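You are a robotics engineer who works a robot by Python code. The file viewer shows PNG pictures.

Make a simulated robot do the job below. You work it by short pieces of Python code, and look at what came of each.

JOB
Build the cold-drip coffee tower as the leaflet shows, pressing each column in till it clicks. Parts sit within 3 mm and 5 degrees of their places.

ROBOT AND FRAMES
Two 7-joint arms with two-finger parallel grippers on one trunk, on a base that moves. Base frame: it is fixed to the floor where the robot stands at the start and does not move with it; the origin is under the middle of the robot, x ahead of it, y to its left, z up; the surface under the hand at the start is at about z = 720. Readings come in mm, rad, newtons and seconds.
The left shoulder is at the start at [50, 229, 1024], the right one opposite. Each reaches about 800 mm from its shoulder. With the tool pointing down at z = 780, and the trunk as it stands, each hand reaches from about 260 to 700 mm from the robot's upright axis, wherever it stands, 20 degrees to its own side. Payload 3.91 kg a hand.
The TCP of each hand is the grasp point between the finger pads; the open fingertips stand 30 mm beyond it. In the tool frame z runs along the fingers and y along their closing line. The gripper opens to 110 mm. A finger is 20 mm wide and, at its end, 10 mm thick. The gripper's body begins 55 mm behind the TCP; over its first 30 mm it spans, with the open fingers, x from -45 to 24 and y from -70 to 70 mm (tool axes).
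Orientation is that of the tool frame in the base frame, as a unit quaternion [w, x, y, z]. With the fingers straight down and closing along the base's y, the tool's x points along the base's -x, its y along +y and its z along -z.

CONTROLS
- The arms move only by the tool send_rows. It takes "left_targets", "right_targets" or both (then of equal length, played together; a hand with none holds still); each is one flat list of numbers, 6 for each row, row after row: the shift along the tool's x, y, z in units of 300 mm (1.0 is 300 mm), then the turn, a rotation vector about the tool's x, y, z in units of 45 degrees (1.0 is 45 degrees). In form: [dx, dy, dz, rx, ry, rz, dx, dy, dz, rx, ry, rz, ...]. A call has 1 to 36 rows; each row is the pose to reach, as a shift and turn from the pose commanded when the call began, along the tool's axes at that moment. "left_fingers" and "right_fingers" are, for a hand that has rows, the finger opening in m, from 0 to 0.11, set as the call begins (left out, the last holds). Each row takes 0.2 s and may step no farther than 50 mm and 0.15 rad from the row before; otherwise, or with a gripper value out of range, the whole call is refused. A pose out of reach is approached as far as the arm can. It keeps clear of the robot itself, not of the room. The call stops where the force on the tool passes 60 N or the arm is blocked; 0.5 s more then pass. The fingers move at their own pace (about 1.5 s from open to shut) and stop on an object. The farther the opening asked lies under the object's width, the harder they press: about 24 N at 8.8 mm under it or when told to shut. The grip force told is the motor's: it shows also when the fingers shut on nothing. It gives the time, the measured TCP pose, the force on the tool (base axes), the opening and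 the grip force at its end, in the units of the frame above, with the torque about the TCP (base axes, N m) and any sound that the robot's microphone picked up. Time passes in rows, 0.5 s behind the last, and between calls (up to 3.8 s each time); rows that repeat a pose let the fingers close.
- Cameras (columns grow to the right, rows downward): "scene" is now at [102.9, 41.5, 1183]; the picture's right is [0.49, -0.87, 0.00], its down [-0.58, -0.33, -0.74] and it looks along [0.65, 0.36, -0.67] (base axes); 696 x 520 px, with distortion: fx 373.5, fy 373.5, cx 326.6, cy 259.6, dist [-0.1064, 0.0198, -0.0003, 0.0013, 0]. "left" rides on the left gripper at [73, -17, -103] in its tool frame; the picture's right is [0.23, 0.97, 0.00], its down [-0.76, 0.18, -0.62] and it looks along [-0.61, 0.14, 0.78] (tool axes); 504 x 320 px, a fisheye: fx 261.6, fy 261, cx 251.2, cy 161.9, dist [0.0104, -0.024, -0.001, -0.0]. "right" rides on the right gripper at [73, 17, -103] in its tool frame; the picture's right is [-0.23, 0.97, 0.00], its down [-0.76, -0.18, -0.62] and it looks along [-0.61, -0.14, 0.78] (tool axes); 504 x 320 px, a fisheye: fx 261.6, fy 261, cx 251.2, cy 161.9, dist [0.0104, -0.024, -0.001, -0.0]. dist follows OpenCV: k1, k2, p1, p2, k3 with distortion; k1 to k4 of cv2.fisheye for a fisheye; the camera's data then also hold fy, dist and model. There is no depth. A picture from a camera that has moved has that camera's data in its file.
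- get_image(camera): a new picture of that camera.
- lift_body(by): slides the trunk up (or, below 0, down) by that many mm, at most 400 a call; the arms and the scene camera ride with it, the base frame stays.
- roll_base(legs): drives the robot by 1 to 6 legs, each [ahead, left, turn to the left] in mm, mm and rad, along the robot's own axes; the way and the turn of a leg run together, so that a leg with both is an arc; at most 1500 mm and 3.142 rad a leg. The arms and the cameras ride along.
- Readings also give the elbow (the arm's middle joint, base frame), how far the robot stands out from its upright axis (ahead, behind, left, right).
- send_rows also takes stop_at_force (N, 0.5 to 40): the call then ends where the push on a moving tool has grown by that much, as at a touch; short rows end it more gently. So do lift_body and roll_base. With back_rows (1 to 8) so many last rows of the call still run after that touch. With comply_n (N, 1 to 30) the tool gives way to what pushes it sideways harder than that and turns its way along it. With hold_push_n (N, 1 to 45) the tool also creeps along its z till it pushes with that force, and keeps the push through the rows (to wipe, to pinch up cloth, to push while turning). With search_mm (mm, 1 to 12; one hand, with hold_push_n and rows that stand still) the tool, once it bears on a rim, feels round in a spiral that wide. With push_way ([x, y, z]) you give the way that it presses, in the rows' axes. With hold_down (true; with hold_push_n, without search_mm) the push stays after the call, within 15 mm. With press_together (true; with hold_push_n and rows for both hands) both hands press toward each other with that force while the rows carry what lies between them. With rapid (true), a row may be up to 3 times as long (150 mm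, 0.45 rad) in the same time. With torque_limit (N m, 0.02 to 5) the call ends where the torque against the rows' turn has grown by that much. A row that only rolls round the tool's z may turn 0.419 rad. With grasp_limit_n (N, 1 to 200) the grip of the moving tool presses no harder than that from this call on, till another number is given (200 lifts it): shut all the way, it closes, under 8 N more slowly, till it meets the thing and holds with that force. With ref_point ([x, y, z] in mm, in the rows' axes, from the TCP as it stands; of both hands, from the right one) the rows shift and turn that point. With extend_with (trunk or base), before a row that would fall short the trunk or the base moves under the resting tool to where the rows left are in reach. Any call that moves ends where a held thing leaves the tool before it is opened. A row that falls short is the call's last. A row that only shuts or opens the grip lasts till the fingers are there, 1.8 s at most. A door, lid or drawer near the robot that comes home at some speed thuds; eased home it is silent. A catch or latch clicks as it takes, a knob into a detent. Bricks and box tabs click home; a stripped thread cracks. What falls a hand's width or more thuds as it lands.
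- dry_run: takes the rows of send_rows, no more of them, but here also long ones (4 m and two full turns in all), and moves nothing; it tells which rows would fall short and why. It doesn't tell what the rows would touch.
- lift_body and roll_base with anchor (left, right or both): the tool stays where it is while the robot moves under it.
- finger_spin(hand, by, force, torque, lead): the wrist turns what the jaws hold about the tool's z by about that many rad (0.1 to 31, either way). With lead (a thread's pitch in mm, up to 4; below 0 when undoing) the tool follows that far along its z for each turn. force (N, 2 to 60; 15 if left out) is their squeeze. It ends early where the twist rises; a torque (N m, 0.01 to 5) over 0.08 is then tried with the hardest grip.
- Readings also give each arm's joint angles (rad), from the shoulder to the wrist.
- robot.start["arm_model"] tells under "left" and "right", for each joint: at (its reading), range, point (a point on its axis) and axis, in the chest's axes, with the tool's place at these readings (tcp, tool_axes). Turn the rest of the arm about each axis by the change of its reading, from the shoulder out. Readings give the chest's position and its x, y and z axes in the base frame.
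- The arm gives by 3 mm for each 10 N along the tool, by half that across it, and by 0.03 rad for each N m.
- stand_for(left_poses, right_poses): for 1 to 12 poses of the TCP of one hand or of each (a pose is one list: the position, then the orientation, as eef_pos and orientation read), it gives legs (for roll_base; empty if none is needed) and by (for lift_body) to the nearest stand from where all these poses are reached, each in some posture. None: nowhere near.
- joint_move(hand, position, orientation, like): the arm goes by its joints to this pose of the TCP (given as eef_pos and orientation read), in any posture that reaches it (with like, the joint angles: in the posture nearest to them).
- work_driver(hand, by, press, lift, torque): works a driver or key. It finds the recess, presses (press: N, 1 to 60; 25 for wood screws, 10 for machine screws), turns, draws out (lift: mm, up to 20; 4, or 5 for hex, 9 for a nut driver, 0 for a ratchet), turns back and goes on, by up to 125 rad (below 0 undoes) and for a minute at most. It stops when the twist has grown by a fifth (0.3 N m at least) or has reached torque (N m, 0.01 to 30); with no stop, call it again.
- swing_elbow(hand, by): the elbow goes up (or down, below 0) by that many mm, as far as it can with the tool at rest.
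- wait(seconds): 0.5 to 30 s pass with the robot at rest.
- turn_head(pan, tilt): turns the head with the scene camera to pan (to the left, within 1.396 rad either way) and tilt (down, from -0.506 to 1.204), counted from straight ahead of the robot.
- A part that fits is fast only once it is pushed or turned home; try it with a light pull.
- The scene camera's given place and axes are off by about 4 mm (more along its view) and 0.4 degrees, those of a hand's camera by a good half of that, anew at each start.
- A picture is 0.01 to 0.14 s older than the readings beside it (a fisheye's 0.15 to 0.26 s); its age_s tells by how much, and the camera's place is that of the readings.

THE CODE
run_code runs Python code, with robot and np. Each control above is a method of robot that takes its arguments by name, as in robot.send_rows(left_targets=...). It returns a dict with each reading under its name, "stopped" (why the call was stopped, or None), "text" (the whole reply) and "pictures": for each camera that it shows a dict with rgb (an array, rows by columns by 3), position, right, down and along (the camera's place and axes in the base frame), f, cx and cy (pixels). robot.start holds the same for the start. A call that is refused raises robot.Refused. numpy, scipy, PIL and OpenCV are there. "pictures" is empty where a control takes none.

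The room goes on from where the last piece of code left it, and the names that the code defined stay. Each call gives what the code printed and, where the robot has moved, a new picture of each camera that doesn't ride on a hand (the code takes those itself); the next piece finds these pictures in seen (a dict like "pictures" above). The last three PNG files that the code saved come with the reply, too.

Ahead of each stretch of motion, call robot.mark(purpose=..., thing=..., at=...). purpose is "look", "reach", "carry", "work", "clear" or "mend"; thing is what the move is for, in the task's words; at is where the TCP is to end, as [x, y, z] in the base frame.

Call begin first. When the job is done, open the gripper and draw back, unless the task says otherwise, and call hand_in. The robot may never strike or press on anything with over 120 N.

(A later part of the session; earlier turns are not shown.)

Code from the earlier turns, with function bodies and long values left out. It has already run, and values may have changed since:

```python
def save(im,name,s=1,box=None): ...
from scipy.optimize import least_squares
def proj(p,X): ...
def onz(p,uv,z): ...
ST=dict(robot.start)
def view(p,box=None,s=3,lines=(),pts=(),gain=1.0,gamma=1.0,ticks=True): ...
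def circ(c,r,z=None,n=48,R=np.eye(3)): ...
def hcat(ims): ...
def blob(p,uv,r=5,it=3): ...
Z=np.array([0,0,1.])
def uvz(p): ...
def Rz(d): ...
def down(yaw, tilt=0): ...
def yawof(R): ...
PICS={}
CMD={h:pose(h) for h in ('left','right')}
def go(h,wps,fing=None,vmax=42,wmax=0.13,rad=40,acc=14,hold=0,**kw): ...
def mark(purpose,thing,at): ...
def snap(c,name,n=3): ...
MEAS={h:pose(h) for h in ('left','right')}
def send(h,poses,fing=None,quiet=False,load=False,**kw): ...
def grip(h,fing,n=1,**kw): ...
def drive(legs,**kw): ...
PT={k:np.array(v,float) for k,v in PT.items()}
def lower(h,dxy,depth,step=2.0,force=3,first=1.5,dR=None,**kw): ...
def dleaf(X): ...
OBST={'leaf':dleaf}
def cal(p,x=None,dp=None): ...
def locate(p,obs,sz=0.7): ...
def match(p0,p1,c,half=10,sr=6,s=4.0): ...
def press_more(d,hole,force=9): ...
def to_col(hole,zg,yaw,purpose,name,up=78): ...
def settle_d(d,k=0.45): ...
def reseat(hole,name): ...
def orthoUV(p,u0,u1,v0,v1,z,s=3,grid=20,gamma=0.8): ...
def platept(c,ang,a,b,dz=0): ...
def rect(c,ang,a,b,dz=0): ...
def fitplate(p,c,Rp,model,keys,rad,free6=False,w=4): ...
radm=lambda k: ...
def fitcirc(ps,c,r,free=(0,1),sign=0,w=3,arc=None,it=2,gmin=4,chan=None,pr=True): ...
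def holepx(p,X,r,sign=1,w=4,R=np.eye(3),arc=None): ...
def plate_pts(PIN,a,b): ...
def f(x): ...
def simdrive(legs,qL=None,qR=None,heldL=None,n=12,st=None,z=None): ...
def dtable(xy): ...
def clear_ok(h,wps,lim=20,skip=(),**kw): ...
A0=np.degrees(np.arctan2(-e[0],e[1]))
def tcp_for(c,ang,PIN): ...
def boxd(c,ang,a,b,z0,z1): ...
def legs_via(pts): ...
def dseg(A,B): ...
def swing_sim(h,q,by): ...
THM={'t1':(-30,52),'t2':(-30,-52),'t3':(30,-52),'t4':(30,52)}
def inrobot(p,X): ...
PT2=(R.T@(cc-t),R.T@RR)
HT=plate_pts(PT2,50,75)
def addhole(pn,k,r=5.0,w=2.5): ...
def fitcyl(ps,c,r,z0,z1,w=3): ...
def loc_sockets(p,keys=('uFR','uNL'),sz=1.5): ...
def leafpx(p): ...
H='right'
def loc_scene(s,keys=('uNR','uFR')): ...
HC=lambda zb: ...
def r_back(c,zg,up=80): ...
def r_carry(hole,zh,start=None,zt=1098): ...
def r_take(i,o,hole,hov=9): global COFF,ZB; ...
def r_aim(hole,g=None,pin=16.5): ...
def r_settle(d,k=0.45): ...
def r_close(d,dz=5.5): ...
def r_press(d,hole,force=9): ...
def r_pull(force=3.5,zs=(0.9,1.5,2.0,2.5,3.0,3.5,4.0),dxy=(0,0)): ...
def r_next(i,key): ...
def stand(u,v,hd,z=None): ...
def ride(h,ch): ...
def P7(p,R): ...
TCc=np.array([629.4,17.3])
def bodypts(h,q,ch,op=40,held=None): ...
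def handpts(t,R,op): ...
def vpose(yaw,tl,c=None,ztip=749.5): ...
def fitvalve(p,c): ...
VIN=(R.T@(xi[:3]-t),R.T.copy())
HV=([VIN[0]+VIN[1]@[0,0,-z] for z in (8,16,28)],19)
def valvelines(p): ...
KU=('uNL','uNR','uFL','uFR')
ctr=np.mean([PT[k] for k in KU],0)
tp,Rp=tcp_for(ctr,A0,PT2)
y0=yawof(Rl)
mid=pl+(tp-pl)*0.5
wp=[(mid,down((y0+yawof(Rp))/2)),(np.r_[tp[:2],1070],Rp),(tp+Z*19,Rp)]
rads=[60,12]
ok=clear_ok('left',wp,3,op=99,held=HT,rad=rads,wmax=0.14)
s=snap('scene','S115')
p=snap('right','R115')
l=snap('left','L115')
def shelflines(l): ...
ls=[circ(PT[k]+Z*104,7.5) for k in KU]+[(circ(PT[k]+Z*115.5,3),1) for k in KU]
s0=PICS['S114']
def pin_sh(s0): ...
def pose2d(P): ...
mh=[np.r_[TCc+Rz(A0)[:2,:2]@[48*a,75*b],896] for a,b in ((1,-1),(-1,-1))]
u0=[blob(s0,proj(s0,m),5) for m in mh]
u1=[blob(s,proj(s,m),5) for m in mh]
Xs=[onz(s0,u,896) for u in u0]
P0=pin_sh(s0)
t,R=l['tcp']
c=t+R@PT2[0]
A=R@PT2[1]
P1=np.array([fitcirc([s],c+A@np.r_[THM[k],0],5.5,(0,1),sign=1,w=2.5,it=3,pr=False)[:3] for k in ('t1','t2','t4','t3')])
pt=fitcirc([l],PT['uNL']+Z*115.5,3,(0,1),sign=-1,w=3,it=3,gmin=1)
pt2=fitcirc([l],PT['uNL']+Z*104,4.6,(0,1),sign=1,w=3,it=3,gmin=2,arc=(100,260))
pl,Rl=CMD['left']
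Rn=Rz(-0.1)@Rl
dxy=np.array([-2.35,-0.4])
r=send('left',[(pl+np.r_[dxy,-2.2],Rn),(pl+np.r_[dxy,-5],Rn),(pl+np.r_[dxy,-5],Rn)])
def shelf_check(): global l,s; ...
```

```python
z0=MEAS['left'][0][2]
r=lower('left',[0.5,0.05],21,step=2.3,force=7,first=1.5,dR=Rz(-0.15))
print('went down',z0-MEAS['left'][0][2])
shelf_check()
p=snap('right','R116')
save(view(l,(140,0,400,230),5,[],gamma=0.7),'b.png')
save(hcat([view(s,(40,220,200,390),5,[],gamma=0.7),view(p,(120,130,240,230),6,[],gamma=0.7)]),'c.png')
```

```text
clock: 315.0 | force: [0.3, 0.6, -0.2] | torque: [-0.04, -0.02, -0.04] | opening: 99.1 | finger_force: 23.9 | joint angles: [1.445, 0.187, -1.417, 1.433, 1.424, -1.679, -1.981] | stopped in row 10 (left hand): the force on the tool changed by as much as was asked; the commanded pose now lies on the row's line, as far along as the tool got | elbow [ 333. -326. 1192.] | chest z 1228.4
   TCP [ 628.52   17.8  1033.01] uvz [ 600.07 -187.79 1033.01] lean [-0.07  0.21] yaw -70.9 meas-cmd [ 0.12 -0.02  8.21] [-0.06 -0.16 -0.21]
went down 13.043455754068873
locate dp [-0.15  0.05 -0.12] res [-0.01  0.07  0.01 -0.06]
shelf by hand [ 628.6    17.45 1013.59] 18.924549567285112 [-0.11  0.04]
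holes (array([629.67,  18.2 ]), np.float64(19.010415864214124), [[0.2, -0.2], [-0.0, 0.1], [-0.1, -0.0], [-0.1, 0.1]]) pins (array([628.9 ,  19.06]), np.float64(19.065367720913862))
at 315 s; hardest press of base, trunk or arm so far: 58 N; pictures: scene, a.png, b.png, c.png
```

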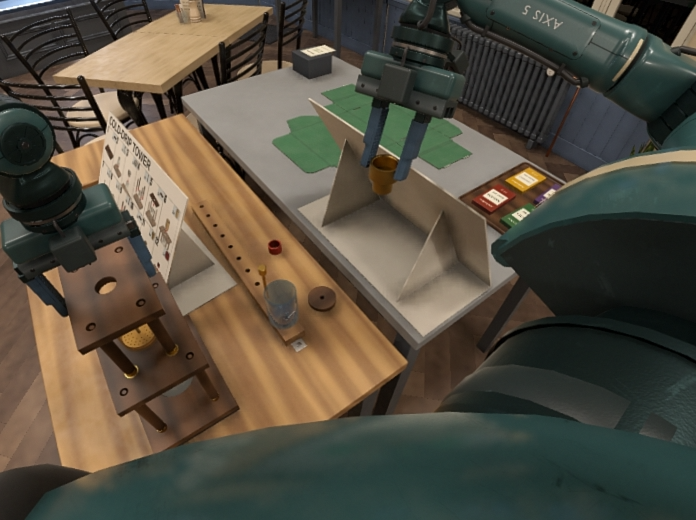

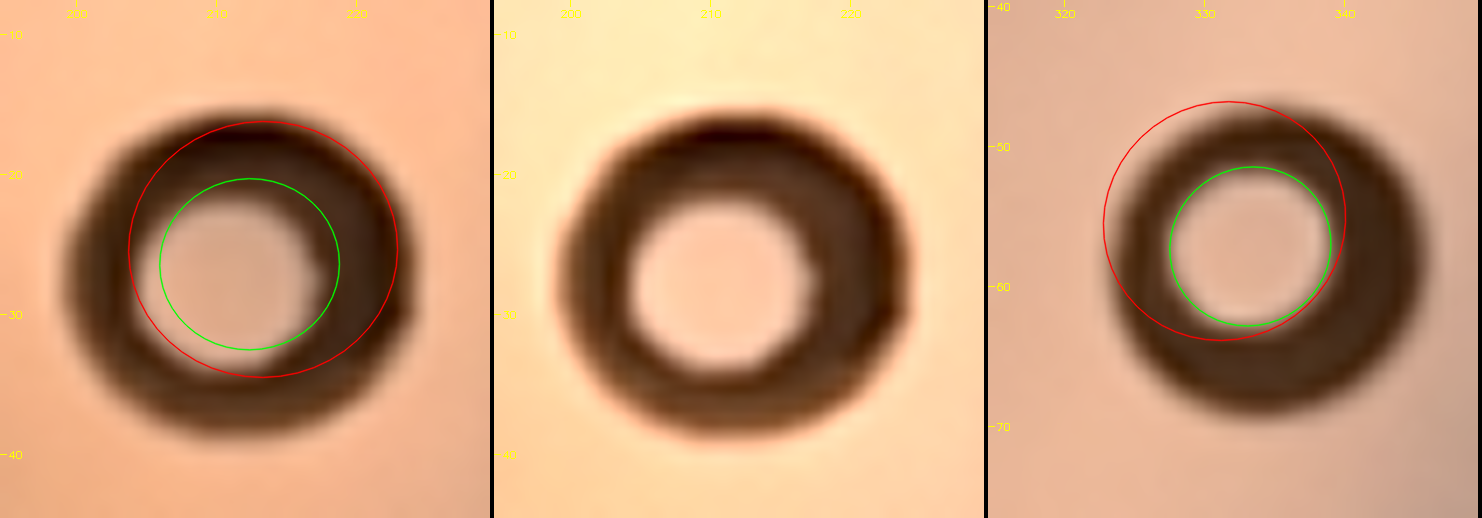

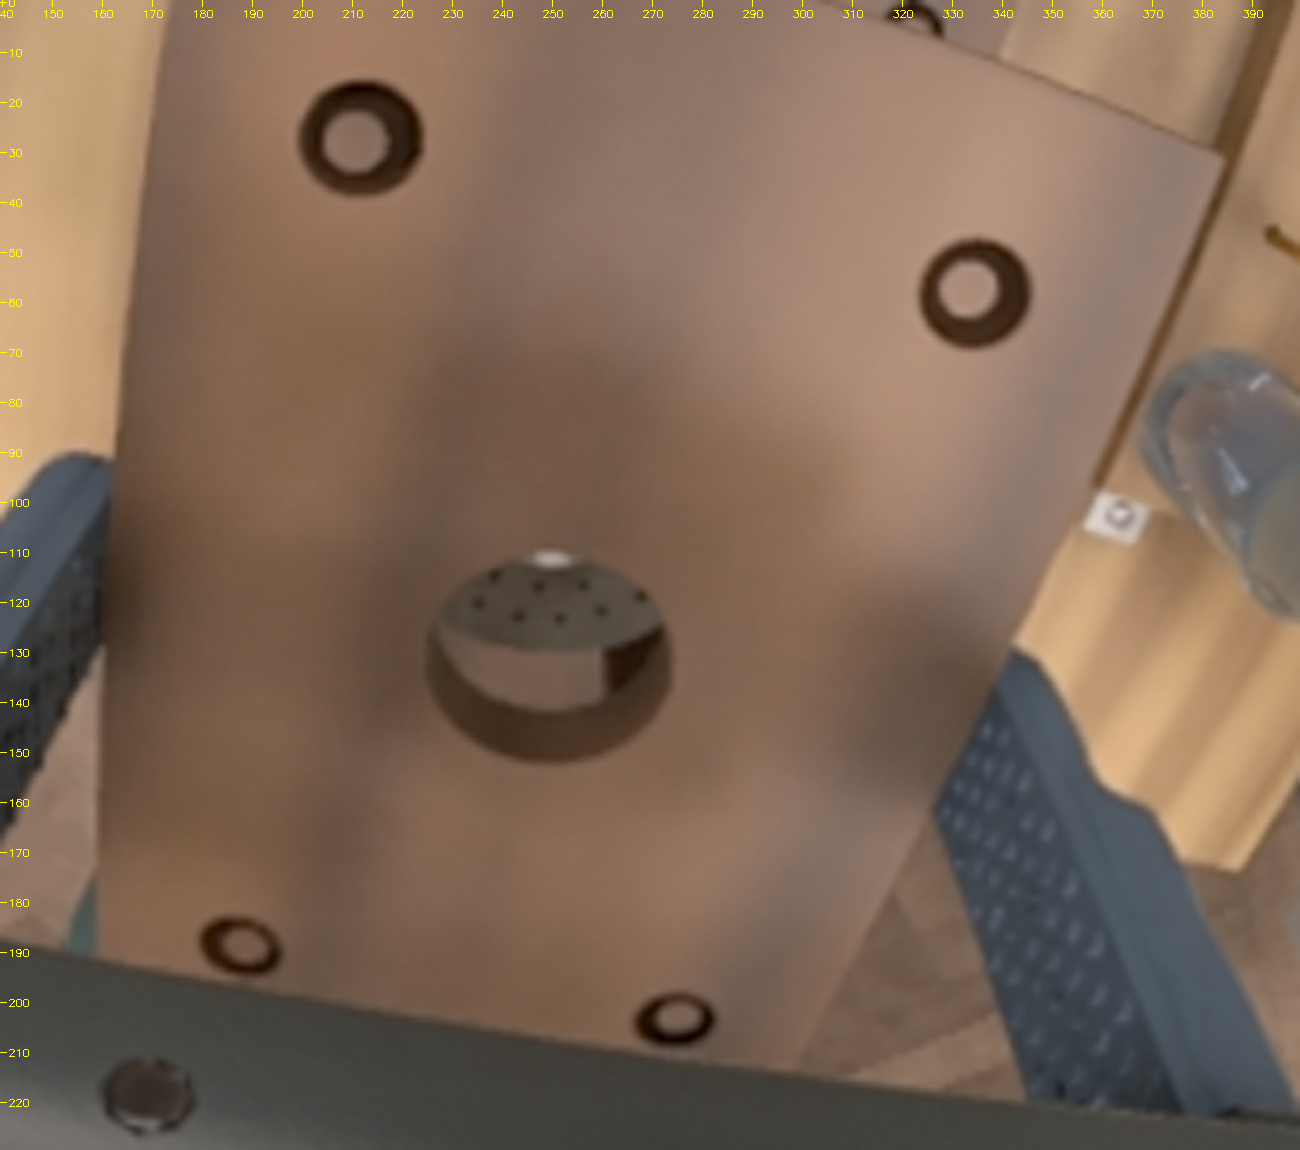

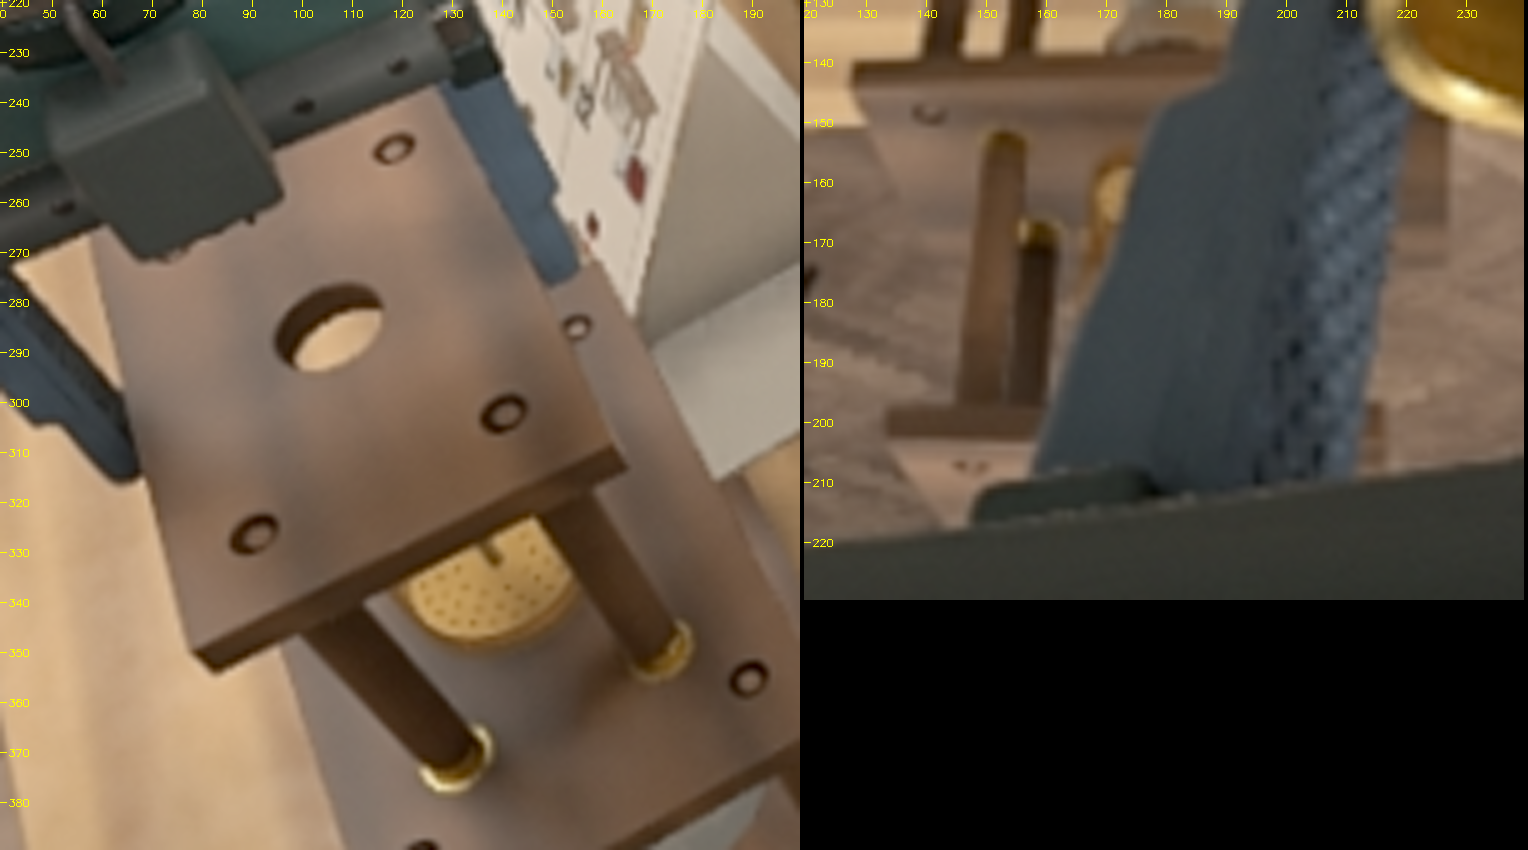

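```python
OBST['top']=boxd(np.r_[TCc,0],A0,50,75,1001,1013.5)
pl,Rl=CMD['left']
mark('clear','top shelf',pl+Z*110)
grip('left',110); assert ST['left_opening']>106
wp=[(pl+Z*110,Rl)]
assert clear_ok('left',wp,10,skip=('fing-top',),op=110)
r=go('left',wp,acc=10); assert not r['stopped']
s=snap('scene','S117'); l=snap('left','L117')
lg=legs_via([(618,-648,140)]); print(lg); ch=simdrive(lg)
print(uvz(ride('right',ch)[0]),uvz(ride('left',ch)[0]))
save(hcat([view(s,(40,220,200,390),4,[],gamma=0.7),view(l,(170,0,340,170),4,[],gamma=0.7)]),'a.png')
```

```text
clock: 315.5 | force: [-0.9, 0.7, 0.0] | mean force: [0.04, 0.31, 0.2] | torque: [0.01, 0.0, 0.0] | opening: 109.8 | finger_force: 0.0 | joint angles: [1.443, 0.187, -1.417, 1.433, 1.424, -1.679, -1.981] | elbow [ 333. -326. 1192.] | chest z 1228.4
   TCP [ 628.44   17.9  1032.87] uvz [ 600.03 -187.68 1032.87] lean [-0.05  0.2 ] yaw -70.9 meas-cmd [-0.08  0.09 -0.14] [-0.01 -0.02  0.01]
dry 6 every row is in reach
   clearance [('fing-uNL', (42, 0)), ('fing-uFL', (42, 0)), ('fing-uFR', (43, 0)), ('fing-uNR', (45, 0))] joint margin [1.34 0.55 1.16 1.08 1.3  0.16 1.02]
clock: 317.4 | force: [0.1, -0.1, -0.8] | torque: [0.02, 0.0, -0.03] | opening: 109.8 | finger_force: 0.0 | joint angles: [1.684, 0.168, -1.393, 1.377, 1.639, -1.782, -1.983] | elbow [ 340. -328. 1267.] | chest z 1228.8
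   TCP [ 628.97   17.2  1141.81] uvz [ 600.3  -188.5  1141.81] lean [-0.17  0.33] yaw -70.9 meas-cmd [ 0.45 -0.6  -1.2 ] [ 0.12  0.1  -0.02]
[[16.619973728658966, 2.780253141843706, 0.47246095279206113]]
drive [('r.fing-board2', 86), ('l.fing-top', 96), ('r.fing-top', 98), ('r.elbow-board2', 103), ('l.fing-uNL', 104)] 
    [(626, -663, 113, 271), (625, -660, 118, 268), (624, -657, 123, 265), (622, -654, 128, 262), (621, -652, 133, 260), (619, -649, 138, 257), (618, -648, 140, 256)]
[ 745.4  -149.37 1116.36] [ 379.79 -236.77 1142.28]
at 317 s; hardest press of base, trunk or arm so far: 58 N; pictures: scene, a.png
```

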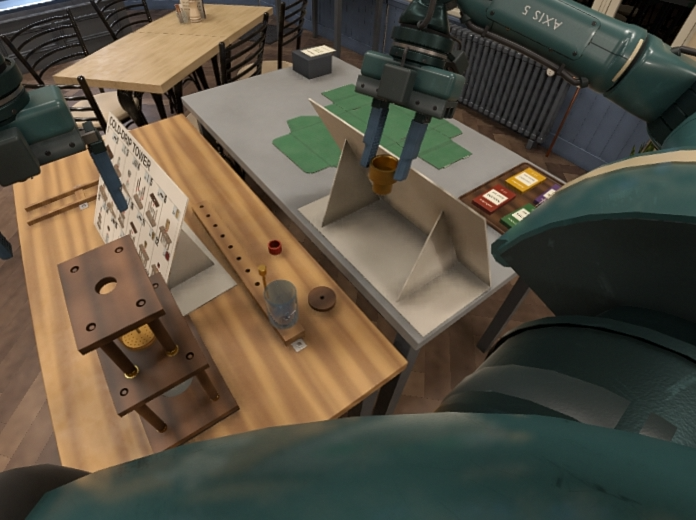

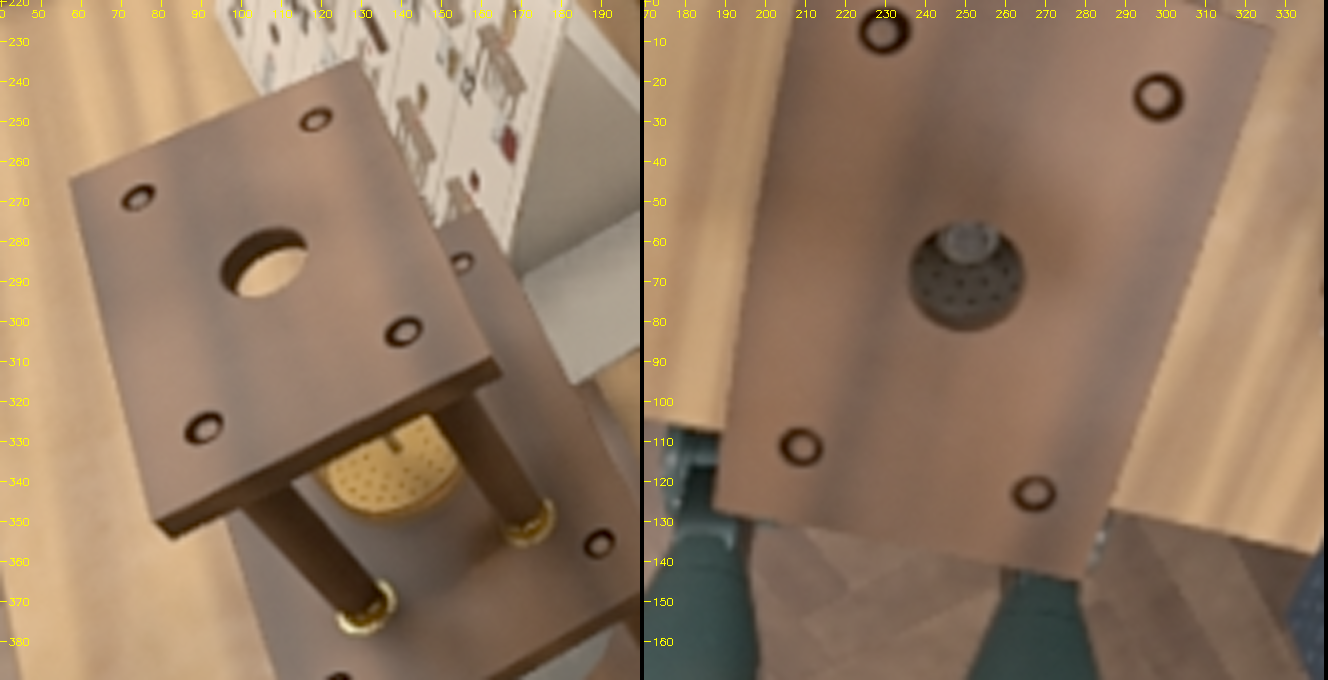

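```python
mark('carry','valve',np.r_[TCc,1050])
r=drive(legs_via([(618,-650,140)])); print(r['stopped'],ST['robot x, y, heading'],ST['hardest press of base, trunk or arm so far'])
s=snap('scene','S118'); l=snap('left','L118'); p=snap('right','R118')
THM['c']=(0,0); trad=lambda k:13 if k=='c' else 5.5
TK=('t1','t2','t3','t4','c')
TOP=np.r_[629,17.5,1013.0]
def toplines(c=None,a=19.0): 
    c=TOP if c is None else c
    return [circ(c+Rz(a)@np.r_[THM[k],0],trad(k)) for k in TK]
ims=[]
for q in (s,l,p):
    uv=proj(q,TOP); print(uv); ims.append(view(q,(uv[0]-65,uv[1]-70,uv[0]+65,uv[1]+70),4,toplines(),gamma=0.7))
save(hcat(ims),'a.png')
cS,RS=fitplate(s,TOP,Rz(19),THM,TK,trad,free6=True)
cL,RL=fitplate(PICS['L117'],TOP,Rz(19),THM,('t2','t3','t4','c'),trad,free6=True)
```

```text
clock: 319.2 | force: [0.3, 0.5, 0.2] | torque: [0.0, -0.02, -0.01] | opening: 109.8 | finger_force: 0.0 | joint angles: [1.682, 0.168, -1.393, 1.377, 1.639, -1.784, -1.983] | elbow [ 209. -477. 1269.] | chest z 1227.5
   left TCP [ 437.44 -101.52 1141.2 ] [ 380.55 -238.41 1141.2 ] robot uv [ 616.55 -650.68    0.  ]
None [794.8, -414.5, 2.444] 58 N
[278.76 239.59]
[407.68 159.74]
[201.55 145.59]
plate [ 601.16 -186.01 1012.2 ] yaw 19.01 tilt [ 0.06 -0.09] res [-0.1  0.   0.  -0.  -0.  -0.   0.  -0.   0.1  0. ] r [ 5.7  5.7  5.7  5.7 13.6]
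plate [ 599.88 -187.85 1012.75] yaw 19.0 tilt [ 0.28 -0.28] res [-0. -0.  0. -0. -0. -0.  0.  0.] r [ 5.6  5.6  5.6 13.4]
at 319 s; hardest press of base, trunk or arm so far: 58 N; pictures: scene, a.png
```

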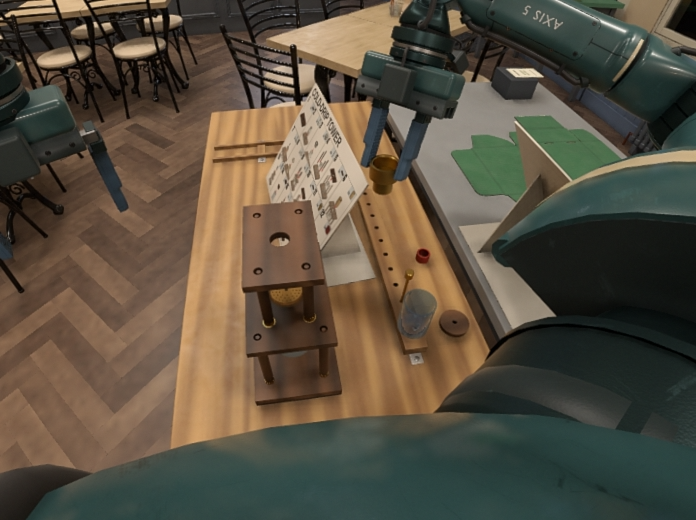

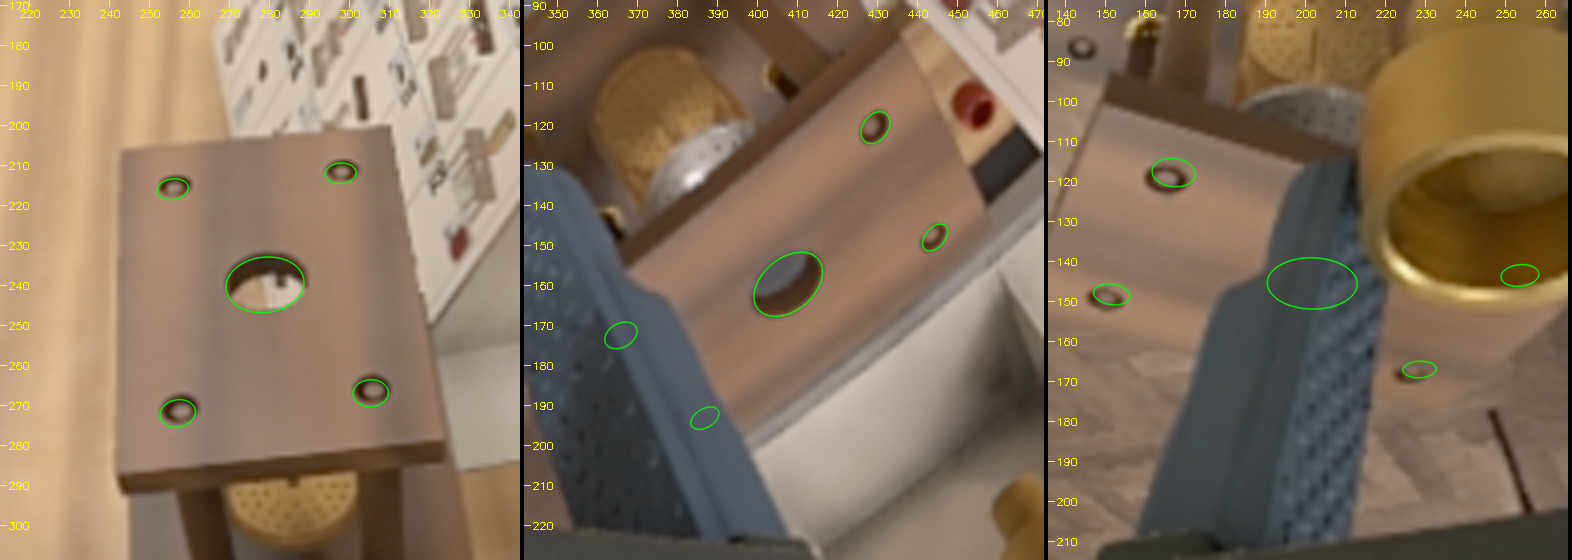

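```python
TOP=np.r_[628.8,17.6,1012.7]
THP={k:TOP+Rz(19)@np.r_[THM[k],0] for k in TK}
def loc_top(q,keys,sz=1.0,w=4):
    return locate(q,[(THP[k],holepx(q,THP[k],trad(k)+0.15,w=w)[0]) for k in keys],sz)
Rg=VIN[1].T; Rt=Rz(-95-yawof(Rg))@Rg; print(yawof(Rt))
tt=TOP+[-2.5,0,9+40.5]-Rt@VIN[0]
wp=[(tt+Z*38,Rt),(tt,Rt)]
assert clear_ok(H,wp,1,op=38,held=HV,rad=25)
mark('carry','valve',tt-Z*30)
r=go(H,wp,rad=25,hold=1,acc=10); assert not r['stopped']
def look3(n):
    global s,l,p
    s=snap('scene','S%d'%n); l=snap('left','L%d'%n); p=snap('right','R%d'%n)
def show3(ls,c,hw=45,name='a.png',sc=6,gamma=0.7):
    ims=[]
    for q,k in ((s,1),(l,0.8),(p,1.5)):
        uv=proj(q,c); h_=hw*k; ims.append(view(q,(uv[0]-h_,uv[1]-h_*1.2,uv[0]+h_,uv[1]+h_*1.2),sc/k,ls(q) if callable(ls) else ls,gamma=gamma))
    save(hcat(ims),name)
look3(119)
show3(toplines()+valvelines(p),TOP+Z*20)
```

```text
-95.0
dry 8 every row is in reach
   clearance [('held-top', (2, 7)), ('fing-top', (34, 7)), ('held-uNL', (35, 7)), ('held-knob', (37, 7))] joint margin [1.65 1.14 1.49 0.62 1.55 0.19 1.11]
clock: 321.3 | force: [0.0, 0.4, -0.9] | torque: [0.02, 0.0, 0.0] | opening: 37.8 | finger_force: 23.8 | joint angles: [1.248, 0.979, -1.063, 1.833, -1.316, 1.758, 1.833] | elbow [ 906. -207. 1179.] | chest z 1227.5
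   TCP [ 628.54   24.52 1079.07] uvz [ 602.28 -181.45 1079.07] lean [ -2.07 -20.66] yaw -95.0 meas-cmd [0.94 0.47 0.08] [-0.14  0.33  0.03]
at 321 s; hardest press of base, trunk or arm so far: 58 N; pictures: scene, a.png
```

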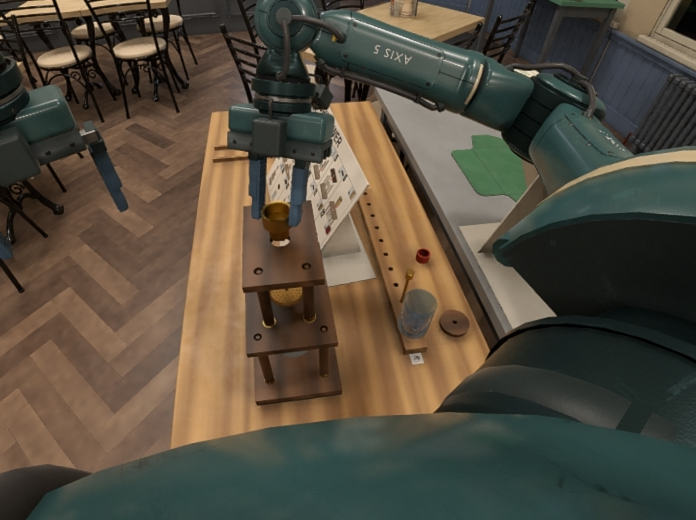

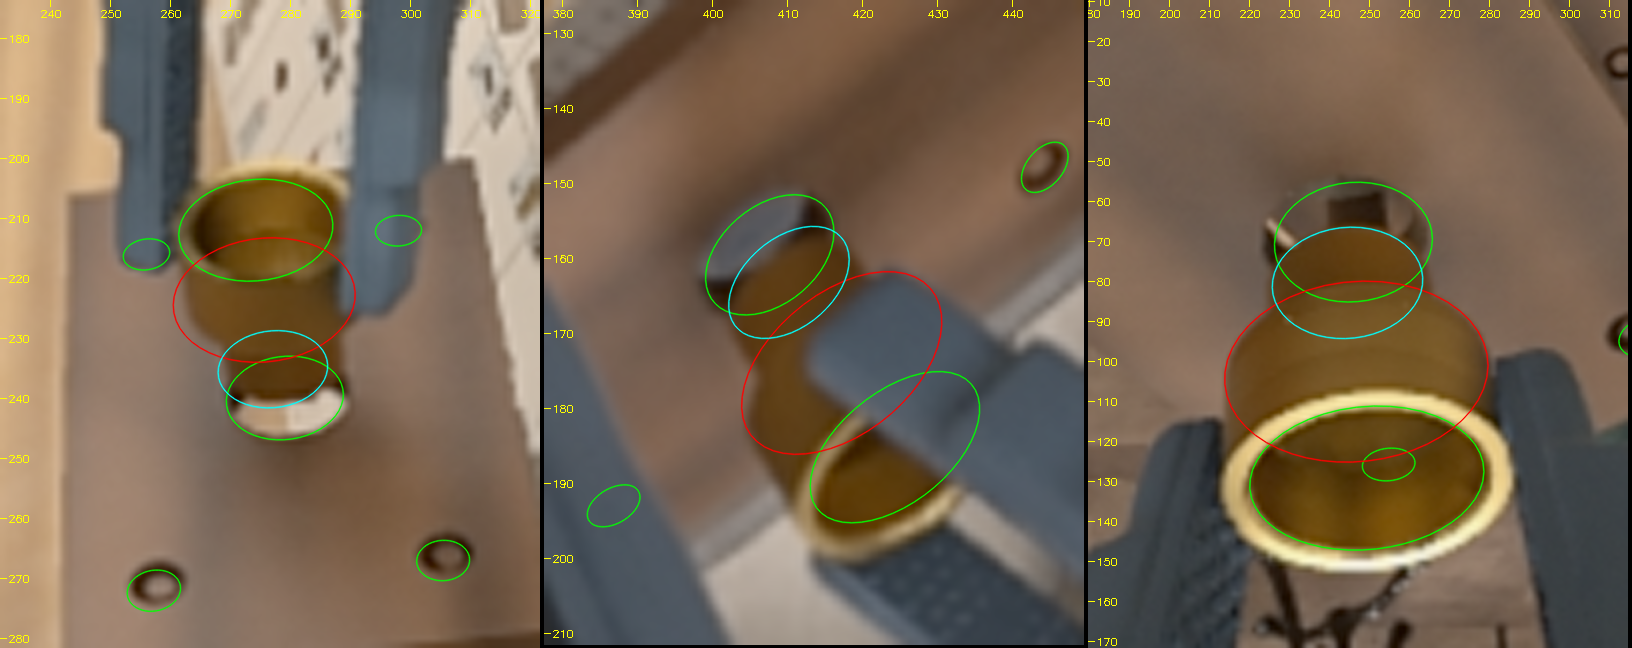

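```python
for k in TK: print(k,proj(s,THP[k]),proj(l,THP[k]),proj(p,THP[k]))
dS=loc_top(PICS['S118'],TK,sz=3); dL=loc_top(PICS['L118'],('t1','t4','c'),sz=2)
# reference pixels for later pictures of the two resting cameras
def reloc(q,ref,keys):
    obs=[]
    for k in keys:
        u0=holepx(ref,THP[k],trad(k)+0.15,w=2.5)[0]; X=onz(ref,u0,THP[k][2]); cal(q,None,ref['position']-cal(q,None,np.zeros(3))['position']); obs.append((X,holepx(q,THP[k],trad(k)+0.15,w=3.5)[0]))
    d0=ref['dp']
    def f(x):
        cal(q,None,d0+x); return np.r_[np.concatenate([(proj(q,X)-uv)/0.12 for X,uv in obs]),x/[1,1,0.7]]
    r_=least_squares(f,np.zeros(3)); f(r_.x); print('reloc',r_.x,r_.fun[:-3]*0.12)
def reloc2():
    reloc(s,PICS['S118'],('t2','t3')); reloc(l,PICS['L118'],('t1','t4'))
reloc2()
loc_top(p,('t1','t2','t4'),sz=1.5)
t,R=p['tcp']; c=t+R@VIN[0]; A=R@VIN[1]; b=c-A[:,2]*40.5; print('stem bottom - hole',b-TOP,'tilt',np.degrees(A[:2,2]))
x=fitcirc([s,l],c,15.85,(0,1,2),sign=1,w=2,it=3); print('top by s,l',x[:3]-TOP,'by hand',c-TOP)
x=fitcirc([s,l,p],b,12,(0,1,2),sign=-1,chan=(0.5,0.3,-1.2),arc=(-80,80),w=2,it=3,gmin=1); print('bottom by all',x[:3]-TOP)
show3(toplines()+valvelines(p),TOP+Z*20,hw=30,sc=9)
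```

```text
t1 [255.91 215.89] [429.44 120.38] [155.51  49.11]
t2 [257.15 271.92] [365.84 172.24] [254.68 125.7 ]
t3 [305.36 266.89] [386.8  192.97] [319.28  93.83]
t4 [297.92 211.94] [444.3  147.83] [232.02 -12.8 ]
c [278.98 239.71] [407.72 159.65] [245.92  70.72]
locate dp [-0.31 -1.89  0.13] res [-0.06  0.04 -0.02  0.02 -0.01 -0.02  0.04  0.    0.04 -0.04]
locate dp [-0.54  0.38  0.64] res [-0.07 -0.01  0.08  0.06  0.   -0.04]
reloc [ 0.05 -0.1   0.05] [-0.02  0.    0.02 -0.  ]
reloc [0.32 0.02 0.06] [ 0.03  0.01 -0.03 -0.01]
locate dp [-0.03 -0.34 -0.27] res [ 0.37  0.37 -0.05  0.01 -0.15 -0.37]
stem bottom - hole [-1.77 -0.78  8.8 ] tilt [0.33 0.14]
circle [ 629.42   16.69 1063.81   15.85] uv [ 600.56 -189.14] n 101 med res 0.21
top by s,l [ 0.62 -0.91 51.11] by hand [-1.54 -0.69 49.3 ]
circle [ 627.84   17.26 1021.76   12.  ] uv [ 599.25 -188.09] n 91 med res 0.58
bottom by all [-0.96 -0.34  9.06]
at 321 s; hardest press of base, trunk or arm so far: 58 N; pictures: a.png
```

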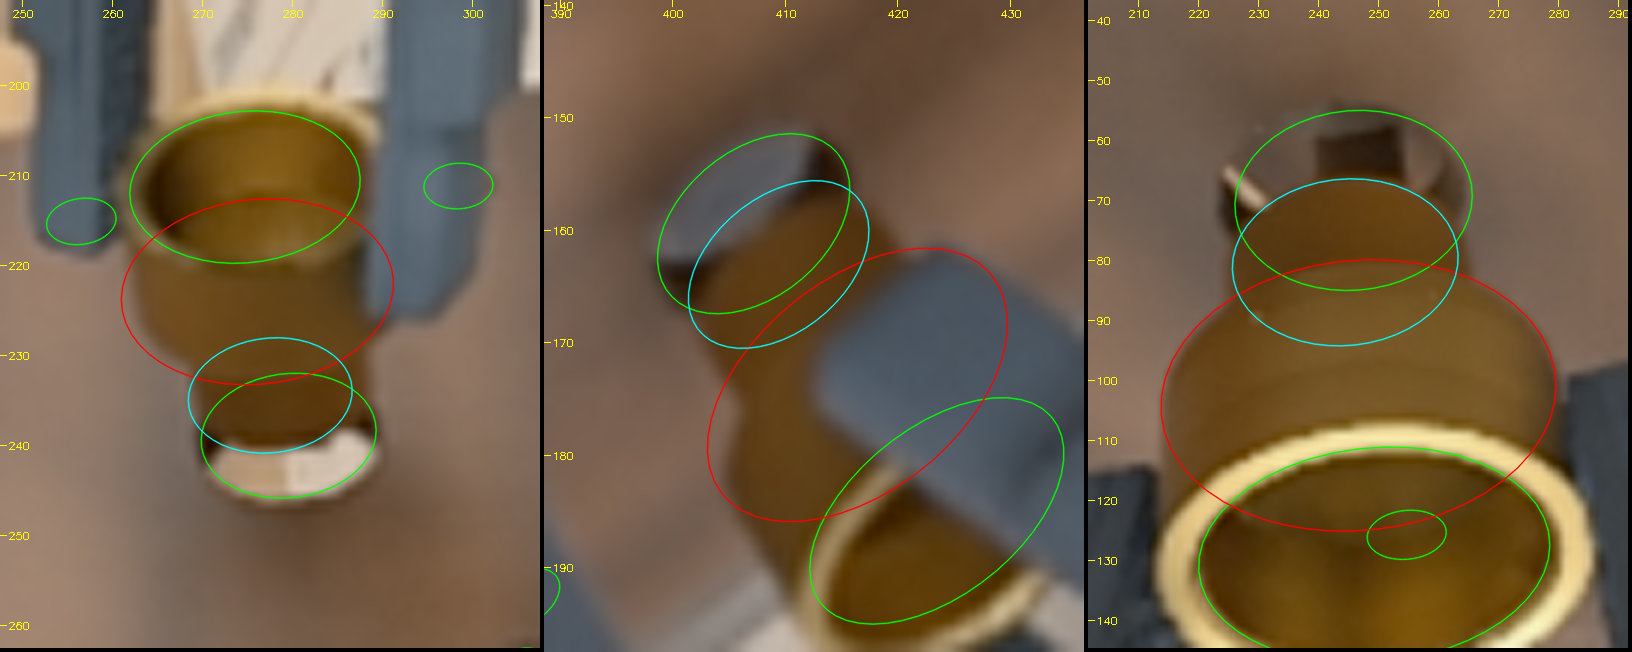

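```python
cal(p,None,np.zeros(3)); loc_top(p,('t1','t3'),sz=2)
def valve_off():
    t,R=p['tcp']; c=t+R@VIN[0]; A=R@VIN[1]; b=c-A[:,2]*40.5; print('stem bottom - hole',b-TOP,'tilt',np.degrees(A[:2,2]))
    x=fitcirc([s,l],c,15.85,(0,1,2),sign=1,w=2,it=3,pr=False); print('top by s,l',x[:3]-TOP,'by hand',c-TOP)
    x=fitcirc([s,l,p],c,15.85,(0,1,2),sign=1,w=2,it=3,pr=False); print('top by all',x[:3]-TOP)
    x=fitcirc([s,l,p],b,12,(0,1,2),sign=-1,chan=(0.5,0.3,-1.2),arc=(-80,80),w=2,it=3,gmin=1); print('bottom by all',x[:3]-TOP)
    show3(toplines()+valvelines(p),TOP+Z*20,hw=30,sc=9)
valve_off()
```

```text
locate dp [1.77 0.98 2.98] res [-0.01  0.01  0.02 -0.01]
stem bottom - hole [ 0.03  0.53 12.05] tilt [0.33 0.14]
top by s,l [ 0.62 -0.89 51.11] by hand [ 0.26  0.63 52.55]
top by all [ 0.34 -0.98 51.33]
circle [ 628.77   16.59 1022.28   12.  ] uv [ 599.92 -189.02] n 92 med res 0.38
bottom by all [-0.03 -1.01  9.58]
at 321 s; hardest press of base, trunk or arm so far: 58 N; pictures: a.png
```

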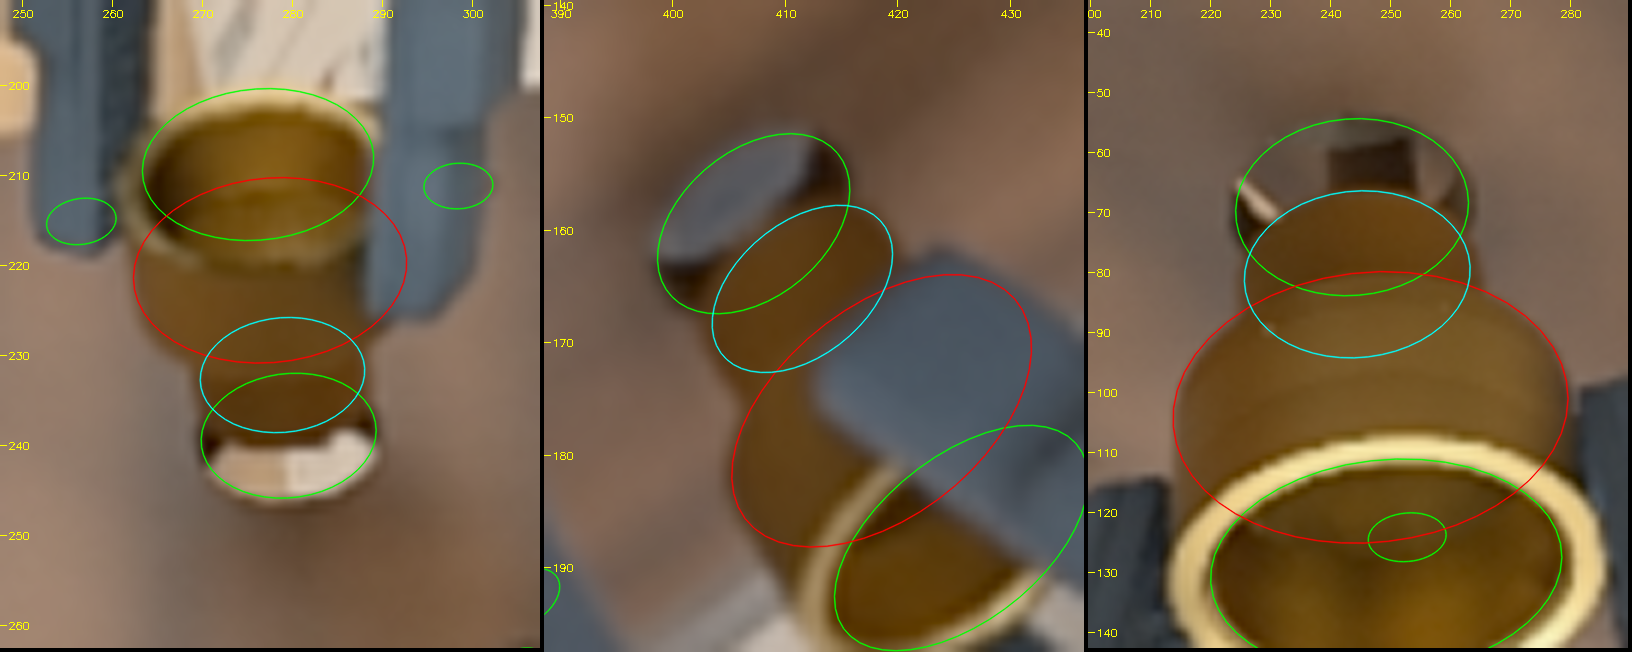

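```python
r_close([0.25,1.15],6.5)
look3(120); reloc2(); loc_top(p,('t1','t3'),sz=0.6); valve_off()
```

```text
clock: 322.0 | force: [-0.8, 0.0, -1.5] | torque: [0.01, 0.02, 0.02] | opening: 37.8 | finger_force: 23.8 | joint angles: [1.236, 0.981, -1.068, 1.831, -1.326, 1.745, 1.824] | elbow [ 910. -208. 1176.] | chest z 1227.5
   TCP [ 627.95   24.56 1073.14] uvz [ 601.73 -181.22 1073.14] lean [ -1.96 -20.66] yaw -94.9 meas-cmd [-0.38 -0.88  0.62] [-0.07  0.06  0.07]
reloc [-0.04 -0.02  0.  ] [-0.    0.01 -0.   -0.01]
reloc [ 0.38 -0.01 -0.02] [ 0.03  0.03 -0.03 -0.04]
locate dp [2.2  1.32 1.25] res [-0.05  0.03  0.06 -0.  ]
stem bottom - hole [-0.33  1.45  4.97] tilt [0.23 0.13]
top by s,l [ 0.6   0.22 44.36] by hand [-0.17  1.55 45.47]
top by all [ 0.56 -0.05 44.83]
circle [ 629.97   18.36 1015.98   12.  ] uv [ 601.62 -187.74] n 91 med res 0.36
bottom by all [1.17 0.76 3.28]
at 322 s; hardest press of base, trunk or arm so far: 58 N; pictures: scene, a.png
```

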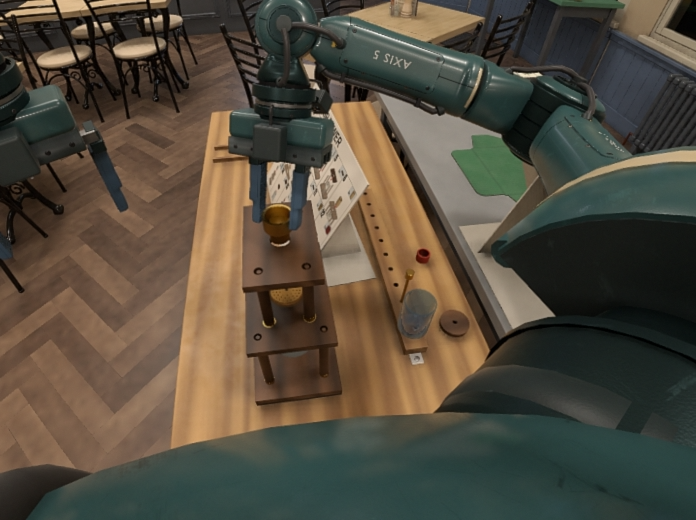

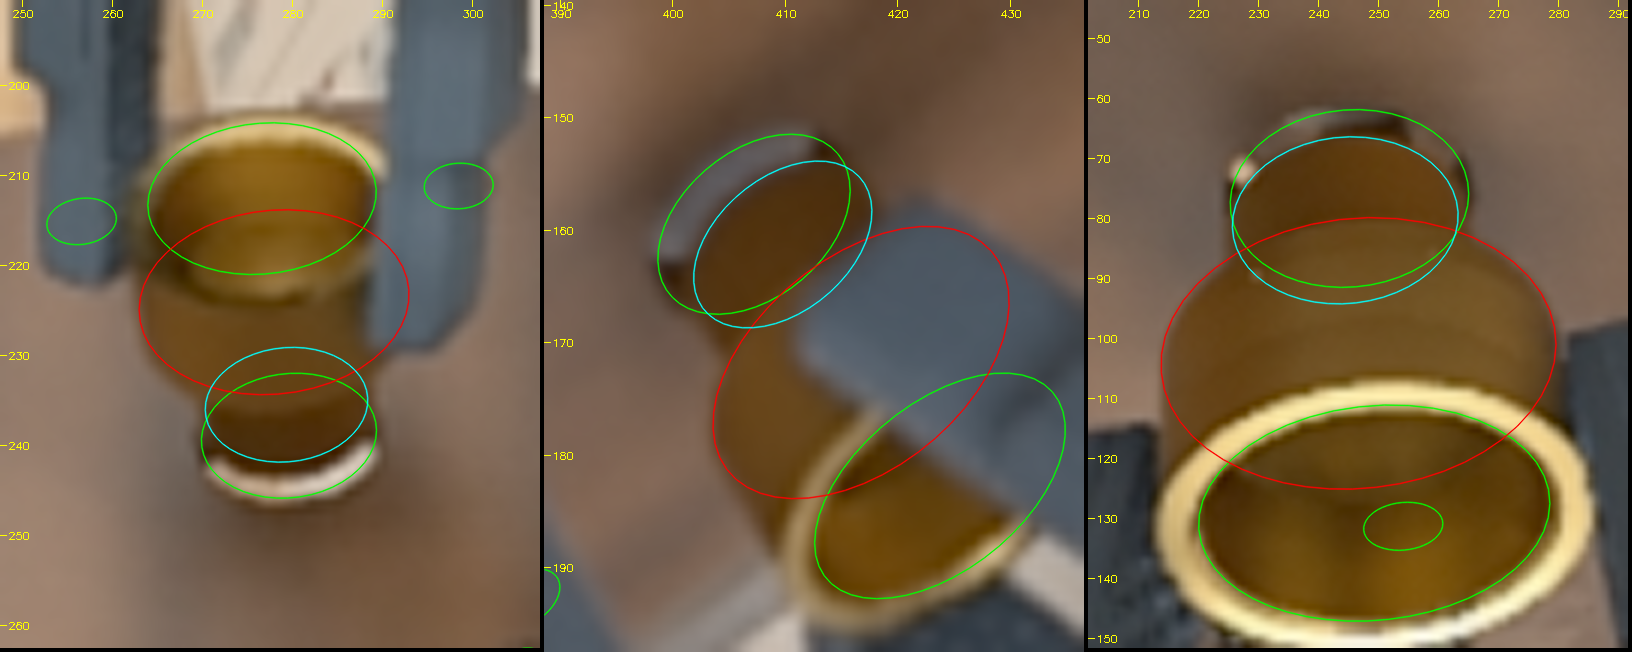

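```python
z0=MEAS[H][0][2]
r=lower(H,[-0.3,-0.35],30,step=2.4,force=4,first=1.5)
print('went down',z0-MEAS[H][0][2])
look3(121); reloc2(); loc_top(p,('t1','t3'),sz=0.6); valve_off()
```

```text
clock: 325.0 | force: [0.7, -0.2, 0.3] | torque: [0.01, -0.02, -0.01] | opening: 37.8 | finger_force: 23.8 | joint angles: [1.189, 0.988, -1.086, 1.838, -1.363, 1.702, 1.801] | stopped in row 12 (right hand): the force on the tool changed by as much as was asked; the commanded pose now lies on the row's line, as far along as the tool got | elbow [ 911. -212. 1168.] | chest z 1227.5
   TCP [ 629.22   24.68 1049.8 ] uvz [ 602.97 -181.52 1049.8 ] lean [ -1.94 -20.52] yaw -95.1 meas-cmd [ 1.32 -0.11  7.06] [ 0.1  -0.03 -0.1 ]
went down 23.34842124710758
reloc [-0.01 -0.06  0.08] [-0.02  0.01  0.02 -0.01]
reloc [ 0.3  -0.   -0.14] [ 0.05  0.04 -0.06 -0.05]
locate dp [ 1.61  0.15 -0.87] res [ 0.03 -0.02 -0.03  0.  ]
stem bottom - hole [  0.58   0.37 -20.96] tilt [ 0.15 -0.01]
top by s,l [ 1.04 -0.47 20.19] by hand [ 0.69  0.36 19.54]
top by all [ 1.42 -0.23 19.84]
circle [624.86  13.19 995.93  12.  ] uv [ 595.11 -190.96] n 14 med res 0.2
bottom by all [ -3.94  -4.41 -16.77]
at 325 s; hardest press of base, trunk or arm so far: 58 N; pictures: scene, a.png
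```

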